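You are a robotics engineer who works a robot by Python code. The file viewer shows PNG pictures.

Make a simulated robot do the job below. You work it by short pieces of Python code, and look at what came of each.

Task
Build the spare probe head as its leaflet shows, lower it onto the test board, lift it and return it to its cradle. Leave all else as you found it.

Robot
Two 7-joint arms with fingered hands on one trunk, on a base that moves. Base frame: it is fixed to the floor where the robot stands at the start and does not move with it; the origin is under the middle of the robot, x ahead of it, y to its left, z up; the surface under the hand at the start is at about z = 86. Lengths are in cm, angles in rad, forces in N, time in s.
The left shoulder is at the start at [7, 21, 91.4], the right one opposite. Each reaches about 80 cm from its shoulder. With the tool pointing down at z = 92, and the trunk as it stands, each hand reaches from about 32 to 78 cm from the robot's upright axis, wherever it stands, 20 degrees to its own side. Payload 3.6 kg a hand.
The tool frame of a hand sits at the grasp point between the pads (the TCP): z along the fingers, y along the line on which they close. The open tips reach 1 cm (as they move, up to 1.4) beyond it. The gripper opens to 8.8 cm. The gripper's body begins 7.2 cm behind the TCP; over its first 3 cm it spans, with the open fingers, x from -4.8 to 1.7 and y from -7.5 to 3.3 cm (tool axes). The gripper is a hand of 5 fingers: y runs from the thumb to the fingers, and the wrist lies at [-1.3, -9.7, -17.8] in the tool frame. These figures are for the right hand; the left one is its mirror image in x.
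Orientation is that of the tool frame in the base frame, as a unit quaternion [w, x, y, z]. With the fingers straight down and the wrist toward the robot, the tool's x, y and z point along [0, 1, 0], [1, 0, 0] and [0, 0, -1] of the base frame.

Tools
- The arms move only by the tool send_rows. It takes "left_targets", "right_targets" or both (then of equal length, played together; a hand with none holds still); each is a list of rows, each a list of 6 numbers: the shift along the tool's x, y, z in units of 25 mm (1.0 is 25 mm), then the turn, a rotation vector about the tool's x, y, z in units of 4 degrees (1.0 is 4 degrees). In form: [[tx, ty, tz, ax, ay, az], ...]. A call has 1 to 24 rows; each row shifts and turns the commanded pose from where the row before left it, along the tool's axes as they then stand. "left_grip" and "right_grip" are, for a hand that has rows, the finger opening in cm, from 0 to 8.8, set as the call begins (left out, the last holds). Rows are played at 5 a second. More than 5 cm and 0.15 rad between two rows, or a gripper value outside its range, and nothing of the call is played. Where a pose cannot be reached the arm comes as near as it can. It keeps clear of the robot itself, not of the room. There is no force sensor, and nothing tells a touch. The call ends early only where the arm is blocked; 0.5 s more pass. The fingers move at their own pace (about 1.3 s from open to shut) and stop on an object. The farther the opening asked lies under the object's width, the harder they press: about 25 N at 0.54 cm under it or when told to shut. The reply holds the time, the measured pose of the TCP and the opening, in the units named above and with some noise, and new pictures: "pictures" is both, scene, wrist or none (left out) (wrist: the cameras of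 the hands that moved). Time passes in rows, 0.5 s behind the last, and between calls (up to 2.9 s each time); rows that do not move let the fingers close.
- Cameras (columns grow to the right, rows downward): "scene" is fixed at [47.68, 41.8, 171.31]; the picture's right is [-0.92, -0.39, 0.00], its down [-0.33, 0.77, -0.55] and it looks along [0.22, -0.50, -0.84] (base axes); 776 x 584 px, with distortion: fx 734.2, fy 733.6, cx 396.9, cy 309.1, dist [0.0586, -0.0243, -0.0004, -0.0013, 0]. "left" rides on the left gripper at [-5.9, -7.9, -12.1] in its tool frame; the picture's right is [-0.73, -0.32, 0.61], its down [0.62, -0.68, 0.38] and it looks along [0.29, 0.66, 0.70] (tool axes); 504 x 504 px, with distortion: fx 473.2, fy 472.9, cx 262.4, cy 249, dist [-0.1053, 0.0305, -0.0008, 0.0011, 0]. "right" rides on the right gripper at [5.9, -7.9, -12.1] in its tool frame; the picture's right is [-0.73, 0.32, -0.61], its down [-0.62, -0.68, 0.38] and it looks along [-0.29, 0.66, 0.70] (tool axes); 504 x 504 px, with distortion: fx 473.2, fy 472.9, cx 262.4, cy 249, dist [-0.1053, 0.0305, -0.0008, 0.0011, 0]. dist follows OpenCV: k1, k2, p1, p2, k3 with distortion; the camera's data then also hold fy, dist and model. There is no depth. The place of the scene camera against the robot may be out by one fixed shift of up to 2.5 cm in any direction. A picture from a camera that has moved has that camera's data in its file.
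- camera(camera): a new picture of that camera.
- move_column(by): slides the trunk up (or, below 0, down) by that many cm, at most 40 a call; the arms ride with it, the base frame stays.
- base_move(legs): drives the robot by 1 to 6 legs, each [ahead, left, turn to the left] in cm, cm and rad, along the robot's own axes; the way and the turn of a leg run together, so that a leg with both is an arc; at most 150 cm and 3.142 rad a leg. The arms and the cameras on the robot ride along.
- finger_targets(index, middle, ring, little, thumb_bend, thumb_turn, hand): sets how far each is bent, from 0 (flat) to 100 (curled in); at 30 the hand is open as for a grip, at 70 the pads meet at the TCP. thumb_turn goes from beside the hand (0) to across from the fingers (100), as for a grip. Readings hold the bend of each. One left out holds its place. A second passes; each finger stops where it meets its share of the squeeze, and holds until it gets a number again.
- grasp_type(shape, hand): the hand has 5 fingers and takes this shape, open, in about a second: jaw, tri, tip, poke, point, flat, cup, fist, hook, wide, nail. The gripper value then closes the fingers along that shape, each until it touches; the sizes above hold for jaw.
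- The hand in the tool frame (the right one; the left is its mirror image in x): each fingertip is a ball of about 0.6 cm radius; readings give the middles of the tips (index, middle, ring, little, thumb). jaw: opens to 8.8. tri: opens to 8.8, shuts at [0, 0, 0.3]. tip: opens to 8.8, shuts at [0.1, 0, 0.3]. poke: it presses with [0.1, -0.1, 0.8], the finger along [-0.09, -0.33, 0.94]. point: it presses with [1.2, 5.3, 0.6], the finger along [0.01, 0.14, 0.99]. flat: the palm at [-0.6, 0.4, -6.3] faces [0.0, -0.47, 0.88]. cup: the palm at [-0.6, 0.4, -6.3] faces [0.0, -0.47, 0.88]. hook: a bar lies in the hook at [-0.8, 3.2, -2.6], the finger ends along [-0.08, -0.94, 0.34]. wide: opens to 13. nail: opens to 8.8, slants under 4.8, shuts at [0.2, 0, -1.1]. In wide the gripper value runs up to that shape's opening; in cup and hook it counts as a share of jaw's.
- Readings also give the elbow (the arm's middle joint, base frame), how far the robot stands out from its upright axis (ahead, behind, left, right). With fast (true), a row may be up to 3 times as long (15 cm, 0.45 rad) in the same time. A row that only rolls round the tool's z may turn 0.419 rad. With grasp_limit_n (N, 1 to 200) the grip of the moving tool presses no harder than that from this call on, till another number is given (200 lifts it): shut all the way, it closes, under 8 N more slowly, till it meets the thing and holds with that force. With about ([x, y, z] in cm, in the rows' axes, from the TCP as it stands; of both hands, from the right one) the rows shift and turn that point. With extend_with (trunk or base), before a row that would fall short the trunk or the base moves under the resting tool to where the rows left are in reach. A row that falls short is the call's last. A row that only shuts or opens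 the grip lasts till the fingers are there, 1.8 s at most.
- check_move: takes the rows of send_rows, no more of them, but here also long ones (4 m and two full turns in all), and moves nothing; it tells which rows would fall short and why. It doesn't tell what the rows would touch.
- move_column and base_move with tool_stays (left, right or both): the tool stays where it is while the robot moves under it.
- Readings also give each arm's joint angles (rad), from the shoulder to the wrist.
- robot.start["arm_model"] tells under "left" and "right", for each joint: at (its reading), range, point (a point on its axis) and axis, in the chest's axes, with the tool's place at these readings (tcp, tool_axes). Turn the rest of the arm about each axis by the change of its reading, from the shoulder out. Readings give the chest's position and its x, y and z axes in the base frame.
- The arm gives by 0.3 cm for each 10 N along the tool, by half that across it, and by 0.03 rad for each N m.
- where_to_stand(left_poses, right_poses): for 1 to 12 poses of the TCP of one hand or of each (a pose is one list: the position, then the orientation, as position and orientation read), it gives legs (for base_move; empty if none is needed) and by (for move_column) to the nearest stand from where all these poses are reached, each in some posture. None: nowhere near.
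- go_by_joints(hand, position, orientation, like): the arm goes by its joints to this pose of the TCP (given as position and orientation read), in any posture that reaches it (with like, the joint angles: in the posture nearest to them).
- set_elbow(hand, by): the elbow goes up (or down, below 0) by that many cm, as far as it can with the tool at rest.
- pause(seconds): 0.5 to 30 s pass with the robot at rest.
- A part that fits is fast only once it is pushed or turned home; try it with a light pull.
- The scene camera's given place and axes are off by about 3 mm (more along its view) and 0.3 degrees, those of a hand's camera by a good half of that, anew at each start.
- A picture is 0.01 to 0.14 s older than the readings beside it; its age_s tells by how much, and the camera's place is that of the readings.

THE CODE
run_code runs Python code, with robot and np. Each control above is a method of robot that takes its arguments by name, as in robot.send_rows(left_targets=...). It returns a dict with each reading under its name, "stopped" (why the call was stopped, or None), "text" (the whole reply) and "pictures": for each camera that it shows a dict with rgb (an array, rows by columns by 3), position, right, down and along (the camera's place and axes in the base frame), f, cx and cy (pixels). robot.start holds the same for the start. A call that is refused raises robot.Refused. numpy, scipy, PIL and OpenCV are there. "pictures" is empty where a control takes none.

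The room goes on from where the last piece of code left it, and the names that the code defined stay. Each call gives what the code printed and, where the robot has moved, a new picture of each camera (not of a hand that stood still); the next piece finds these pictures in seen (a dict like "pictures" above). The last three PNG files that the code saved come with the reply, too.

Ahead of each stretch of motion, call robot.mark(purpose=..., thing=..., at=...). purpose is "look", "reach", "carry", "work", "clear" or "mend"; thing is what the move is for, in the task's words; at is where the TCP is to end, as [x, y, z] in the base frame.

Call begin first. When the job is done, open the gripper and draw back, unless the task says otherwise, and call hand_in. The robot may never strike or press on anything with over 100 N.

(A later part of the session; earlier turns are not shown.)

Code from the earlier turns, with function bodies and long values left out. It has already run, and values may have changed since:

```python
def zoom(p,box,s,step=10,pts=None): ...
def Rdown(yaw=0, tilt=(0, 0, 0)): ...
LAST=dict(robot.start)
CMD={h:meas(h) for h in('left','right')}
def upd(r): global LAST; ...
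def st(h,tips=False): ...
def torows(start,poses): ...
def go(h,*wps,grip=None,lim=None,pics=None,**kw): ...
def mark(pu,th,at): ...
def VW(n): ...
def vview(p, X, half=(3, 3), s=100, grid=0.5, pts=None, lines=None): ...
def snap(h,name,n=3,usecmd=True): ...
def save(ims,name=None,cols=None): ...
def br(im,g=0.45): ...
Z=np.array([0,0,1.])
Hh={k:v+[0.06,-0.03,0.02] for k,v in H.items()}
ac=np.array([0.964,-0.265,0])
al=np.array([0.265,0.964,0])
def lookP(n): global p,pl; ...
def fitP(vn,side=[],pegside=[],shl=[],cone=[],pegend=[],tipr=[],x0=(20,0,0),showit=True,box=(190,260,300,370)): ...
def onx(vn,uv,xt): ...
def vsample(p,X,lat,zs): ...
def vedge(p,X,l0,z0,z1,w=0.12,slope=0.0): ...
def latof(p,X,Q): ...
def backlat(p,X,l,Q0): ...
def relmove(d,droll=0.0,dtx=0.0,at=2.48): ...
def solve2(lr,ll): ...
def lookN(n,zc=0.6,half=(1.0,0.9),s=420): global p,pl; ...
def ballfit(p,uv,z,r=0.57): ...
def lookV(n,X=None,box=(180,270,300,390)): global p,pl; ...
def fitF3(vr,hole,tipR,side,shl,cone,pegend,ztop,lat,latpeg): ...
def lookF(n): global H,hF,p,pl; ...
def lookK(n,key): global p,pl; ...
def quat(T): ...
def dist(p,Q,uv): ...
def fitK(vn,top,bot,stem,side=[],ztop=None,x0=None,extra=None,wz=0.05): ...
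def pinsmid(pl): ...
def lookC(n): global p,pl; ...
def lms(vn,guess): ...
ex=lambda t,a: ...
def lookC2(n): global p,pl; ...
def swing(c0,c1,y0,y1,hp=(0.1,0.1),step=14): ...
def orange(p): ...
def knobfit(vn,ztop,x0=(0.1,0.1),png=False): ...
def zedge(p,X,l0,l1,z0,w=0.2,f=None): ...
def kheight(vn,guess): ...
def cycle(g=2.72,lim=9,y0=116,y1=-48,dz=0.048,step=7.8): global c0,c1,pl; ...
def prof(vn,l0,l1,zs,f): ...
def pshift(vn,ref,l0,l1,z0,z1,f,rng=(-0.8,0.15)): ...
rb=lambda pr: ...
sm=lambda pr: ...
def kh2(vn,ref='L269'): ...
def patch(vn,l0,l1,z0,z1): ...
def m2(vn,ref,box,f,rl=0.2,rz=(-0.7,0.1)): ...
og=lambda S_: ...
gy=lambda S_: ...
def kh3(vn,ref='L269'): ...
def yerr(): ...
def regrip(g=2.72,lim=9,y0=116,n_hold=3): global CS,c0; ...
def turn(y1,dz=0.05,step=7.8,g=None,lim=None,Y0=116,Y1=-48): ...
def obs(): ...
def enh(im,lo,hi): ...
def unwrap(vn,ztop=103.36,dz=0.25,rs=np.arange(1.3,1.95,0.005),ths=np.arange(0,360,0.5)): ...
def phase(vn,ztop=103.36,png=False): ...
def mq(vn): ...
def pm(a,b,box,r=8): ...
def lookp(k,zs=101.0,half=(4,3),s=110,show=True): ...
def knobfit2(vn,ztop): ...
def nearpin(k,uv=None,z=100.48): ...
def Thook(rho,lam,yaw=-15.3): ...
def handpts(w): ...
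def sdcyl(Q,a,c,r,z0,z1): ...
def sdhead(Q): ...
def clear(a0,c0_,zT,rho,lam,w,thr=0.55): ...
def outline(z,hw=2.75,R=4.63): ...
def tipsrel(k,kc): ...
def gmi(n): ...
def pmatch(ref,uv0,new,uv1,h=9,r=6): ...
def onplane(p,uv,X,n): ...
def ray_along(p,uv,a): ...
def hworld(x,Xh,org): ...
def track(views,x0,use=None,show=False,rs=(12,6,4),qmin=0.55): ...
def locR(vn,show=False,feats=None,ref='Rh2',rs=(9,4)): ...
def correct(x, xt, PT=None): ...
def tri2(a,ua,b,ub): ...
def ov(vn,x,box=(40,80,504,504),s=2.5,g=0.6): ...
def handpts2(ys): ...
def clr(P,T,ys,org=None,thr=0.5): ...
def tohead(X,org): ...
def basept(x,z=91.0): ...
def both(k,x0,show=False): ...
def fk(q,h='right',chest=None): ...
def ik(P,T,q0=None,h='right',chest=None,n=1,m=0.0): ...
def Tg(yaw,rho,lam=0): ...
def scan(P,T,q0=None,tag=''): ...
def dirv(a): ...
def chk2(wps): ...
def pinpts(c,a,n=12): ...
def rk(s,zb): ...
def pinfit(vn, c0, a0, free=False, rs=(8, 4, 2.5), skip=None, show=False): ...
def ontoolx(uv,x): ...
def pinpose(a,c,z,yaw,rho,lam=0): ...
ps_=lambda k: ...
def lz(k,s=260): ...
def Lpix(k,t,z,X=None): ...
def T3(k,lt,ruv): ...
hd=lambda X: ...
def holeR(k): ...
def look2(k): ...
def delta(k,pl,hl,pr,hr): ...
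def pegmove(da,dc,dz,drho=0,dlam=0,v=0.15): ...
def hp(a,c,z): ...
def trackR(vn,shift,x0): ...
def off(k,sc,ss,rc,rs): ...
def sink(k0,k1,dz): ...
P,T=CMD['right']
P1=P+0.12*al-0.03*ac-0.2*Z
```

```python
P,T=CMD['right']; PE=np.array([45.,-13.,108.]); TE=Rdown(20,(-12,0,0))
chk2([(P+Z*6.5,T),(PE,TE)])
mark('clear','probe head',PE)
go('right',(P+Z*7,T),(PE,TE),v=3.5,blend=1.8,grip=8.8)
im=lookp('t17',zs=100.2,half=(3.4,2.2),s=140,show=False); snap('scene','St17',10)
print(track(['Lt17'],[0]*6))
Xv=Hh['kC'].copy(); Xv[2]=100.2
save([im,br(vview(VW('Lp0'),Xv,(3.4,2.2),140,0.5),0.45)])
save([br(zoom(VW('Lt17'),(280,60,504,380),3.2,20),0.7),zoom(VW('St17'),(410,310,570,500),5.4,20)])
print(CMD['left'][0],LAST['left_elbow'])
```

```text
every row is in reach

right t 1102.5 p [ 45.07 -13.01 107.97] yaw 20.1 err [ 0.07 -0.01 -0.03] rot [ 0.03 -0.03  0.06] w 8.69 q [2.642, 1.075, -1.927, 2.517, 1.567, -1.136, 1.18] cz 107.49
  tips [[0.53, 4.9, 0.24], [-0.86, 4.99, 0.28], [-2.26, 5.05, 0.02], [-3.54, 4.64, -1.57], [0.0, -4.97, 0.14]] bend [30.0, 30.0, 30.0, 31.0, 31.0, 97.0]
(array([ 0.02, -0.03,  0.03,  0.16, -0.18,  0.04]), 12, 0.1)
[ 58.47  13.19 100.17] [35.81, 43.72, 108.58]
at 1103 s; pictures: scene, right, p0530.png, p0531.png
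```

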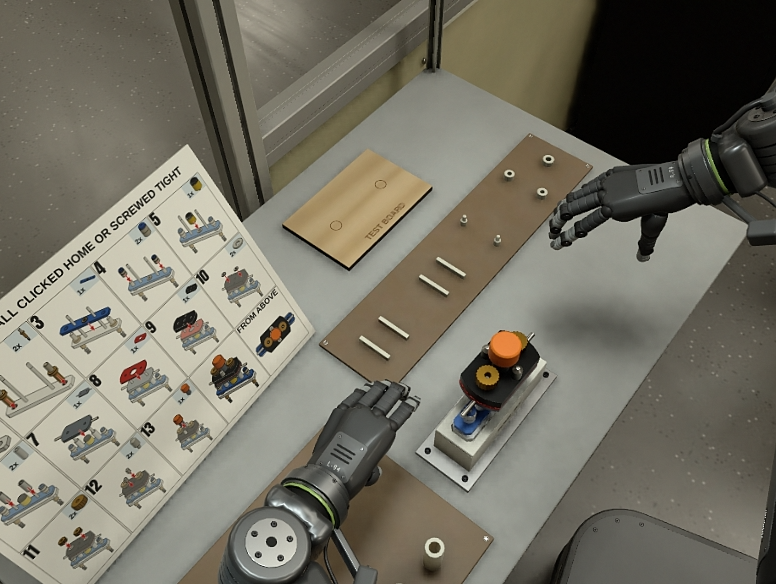

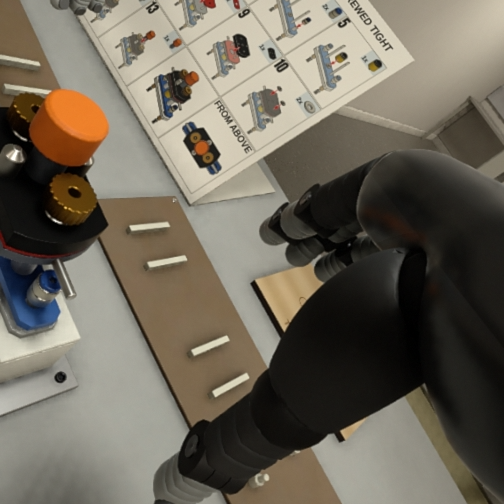

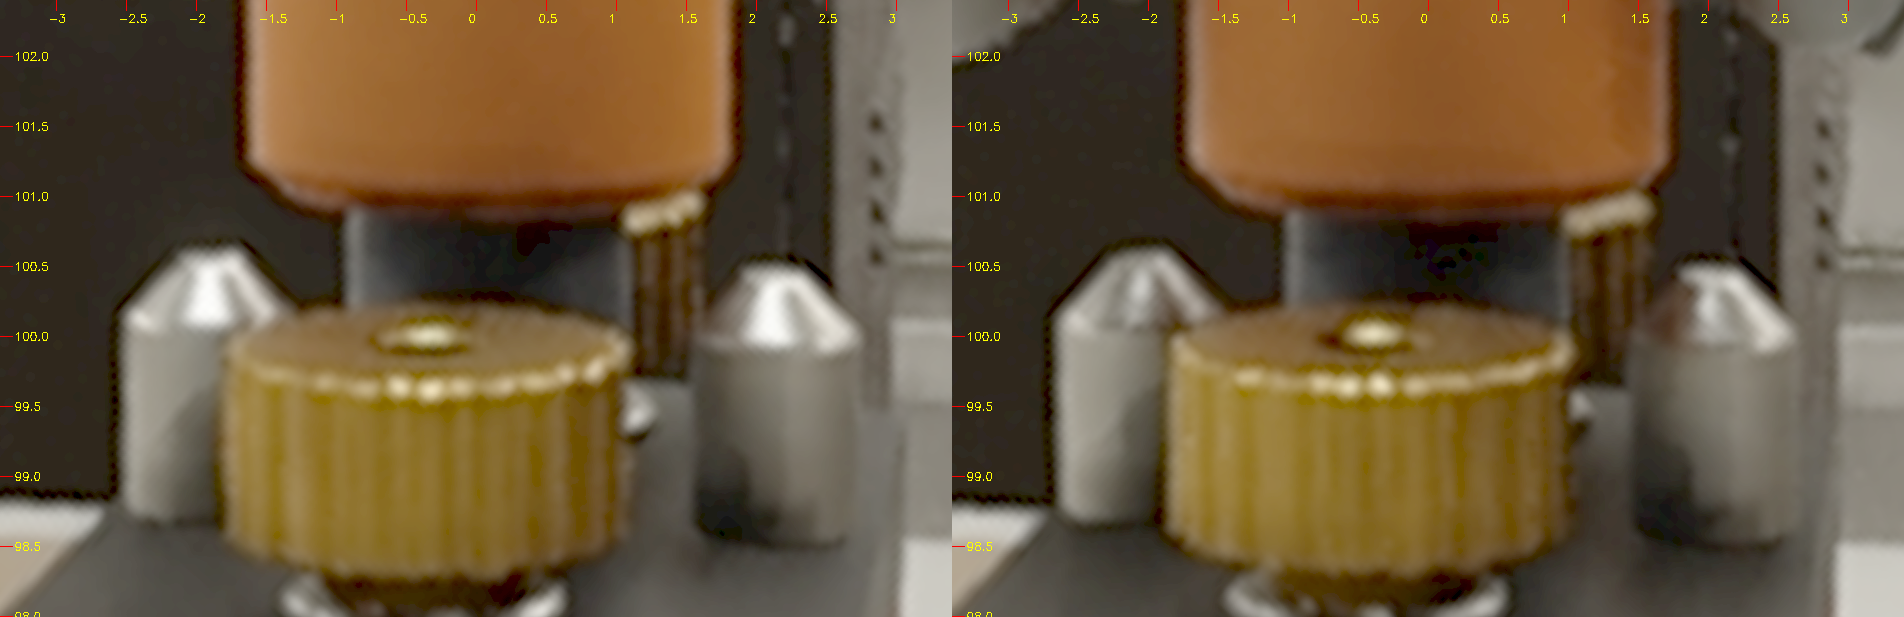

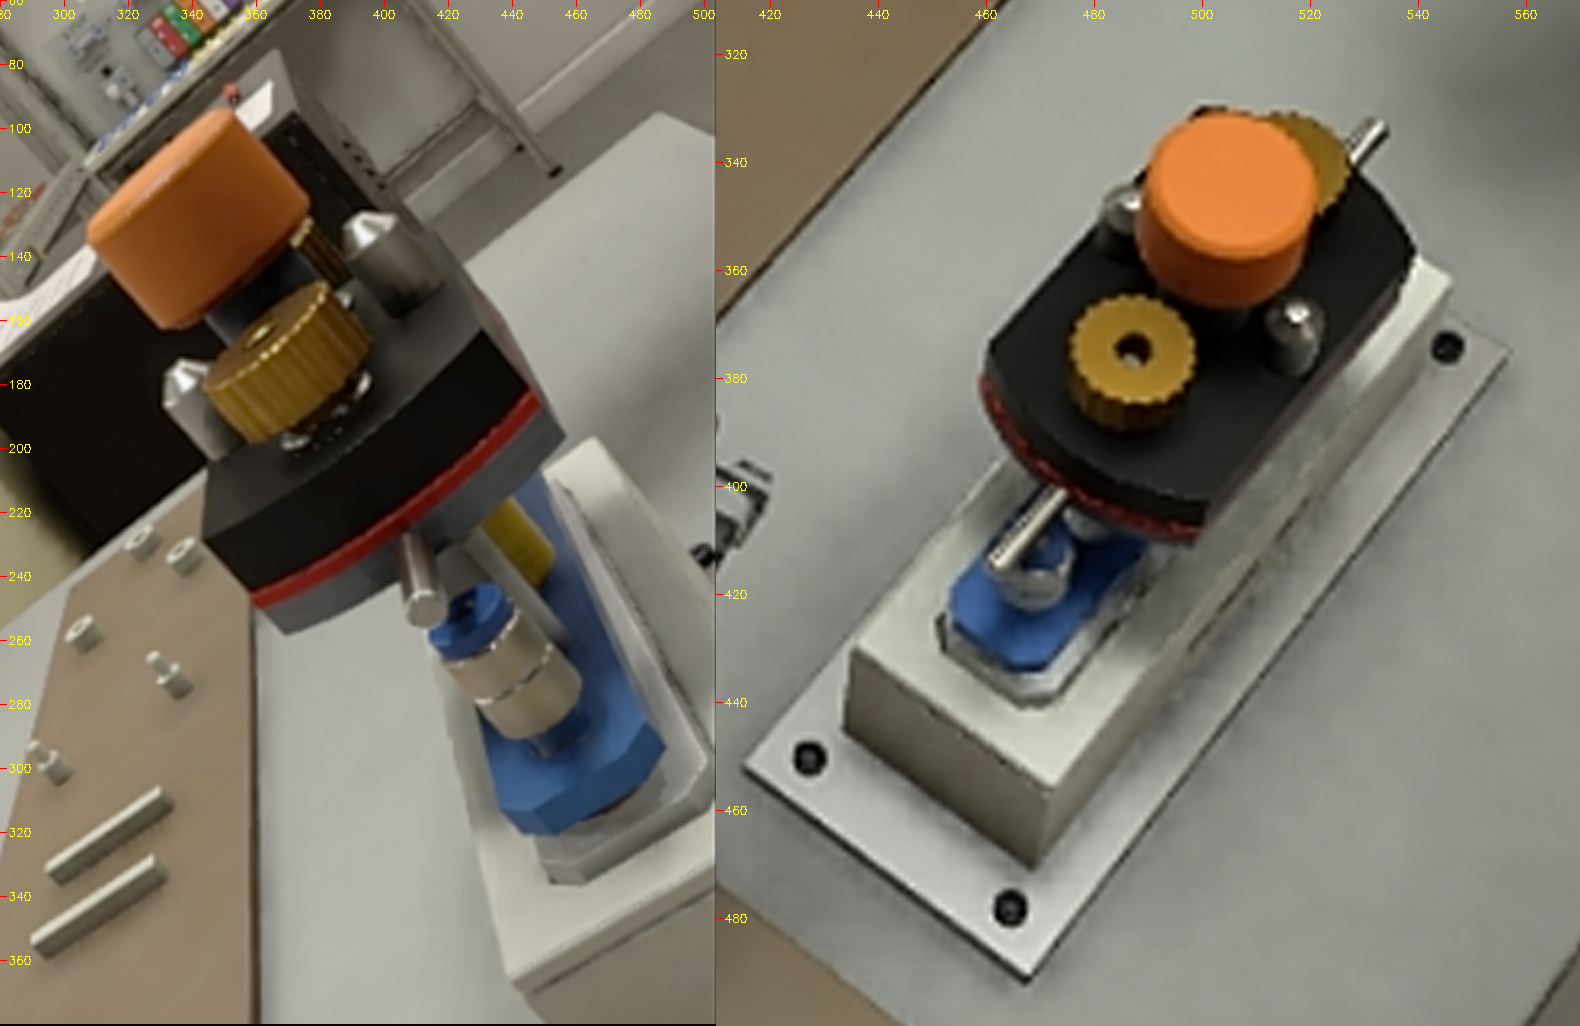

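```python
P,T=CMD['left']; PE=P+np.array([-8,14,8.])
print(robot.check_move(left_targets=torows(CMD['left'],[(PE,T)]))['text'])
mark('clear','probe head',PE)
go('left',(PE,T),v=3.5,grip=8.8)
st('left'); snap('scene','Send',8)
a0=robot.start['pictures']['scene']['rgb']
save([a0,VW('Send')['rgb']])
```

```text
left hand would fall short: row 1 (row 1: joint 5, 6 at its end (1 is at the shoulder); short by 4.1 cm and 0.0 rad; the last pose is in reach with the trunk moved by 10.0 cm; with extend_with the robot looks for a place from which the rows are in reach)
left fingertips at the last pose, as now bent (base frame): [[49.3, 23.5, 110.1], [50.8, 23.4, 110.2], [52.1, 23.4, 110.5], [53.6, 24.0, 111.4], [50.8, 30.4, 105.3]]
left t 1104.3 p [ 52.35  23.75 106.24] yaw -98.0 err [ 1.88 -3.44 -1.93] rot [ 0.1  -0.16  0.28] w 8.25 q [1.749, 1.232, -1.56, 1.592, 2.854, -1.408, -1.337] cz 107.63
at 1104 s; pictures: scene, left, p0532.png
```

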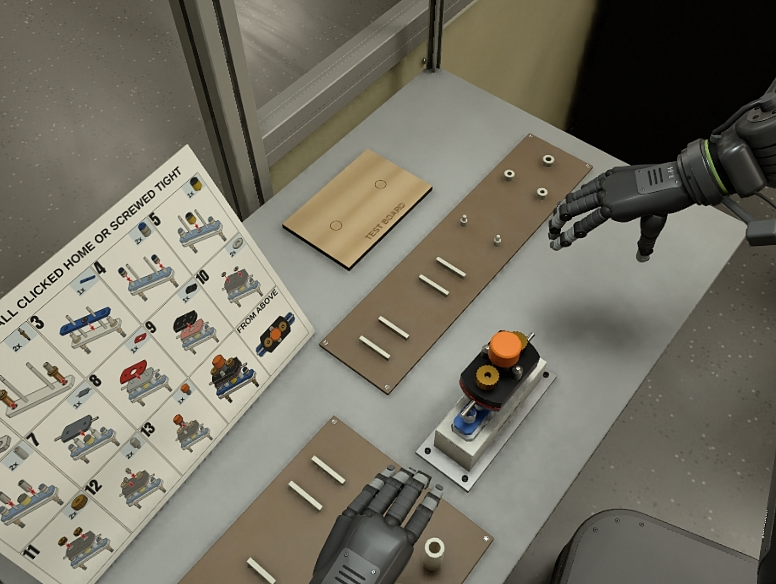

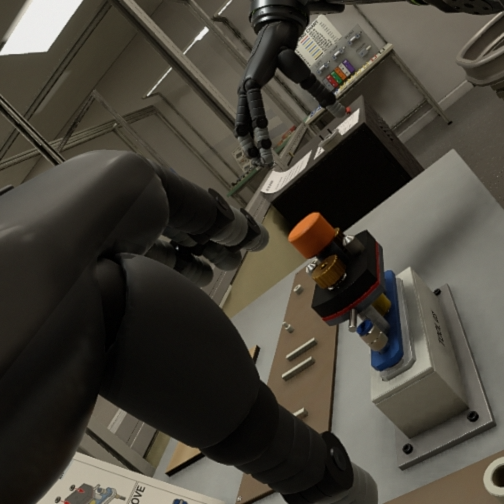

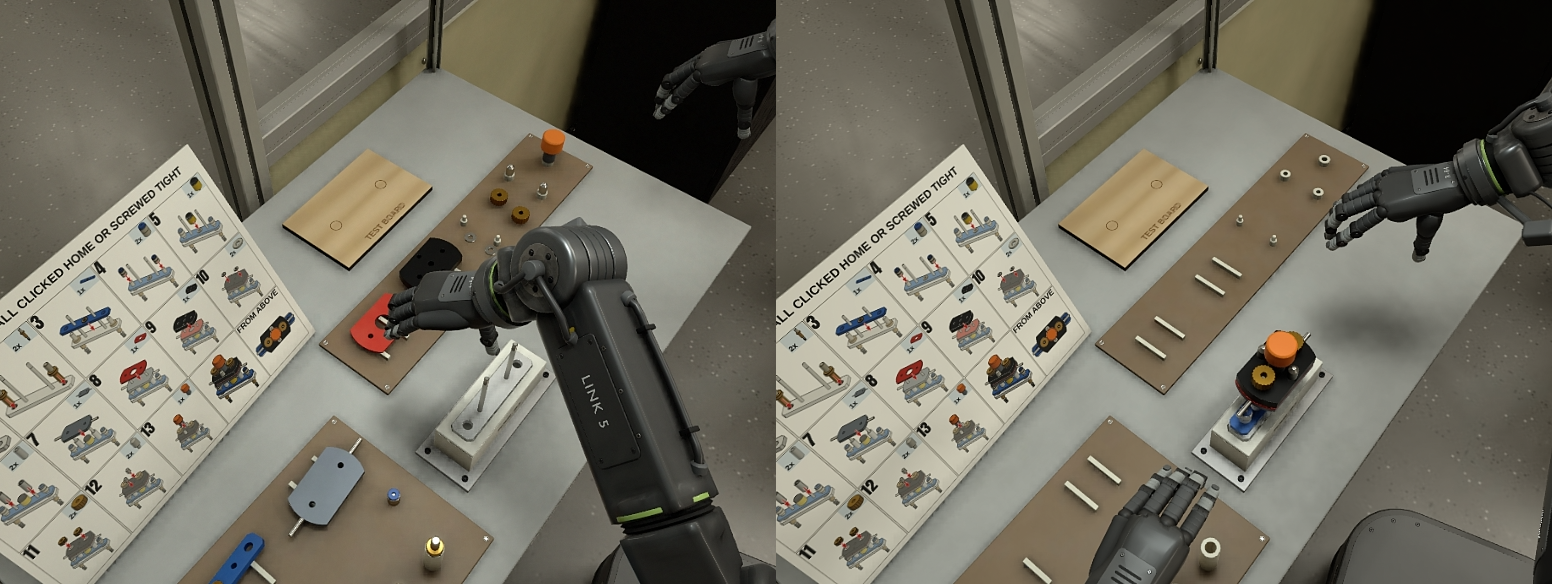

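Request:
hand_in()

```text
Handed in.
```

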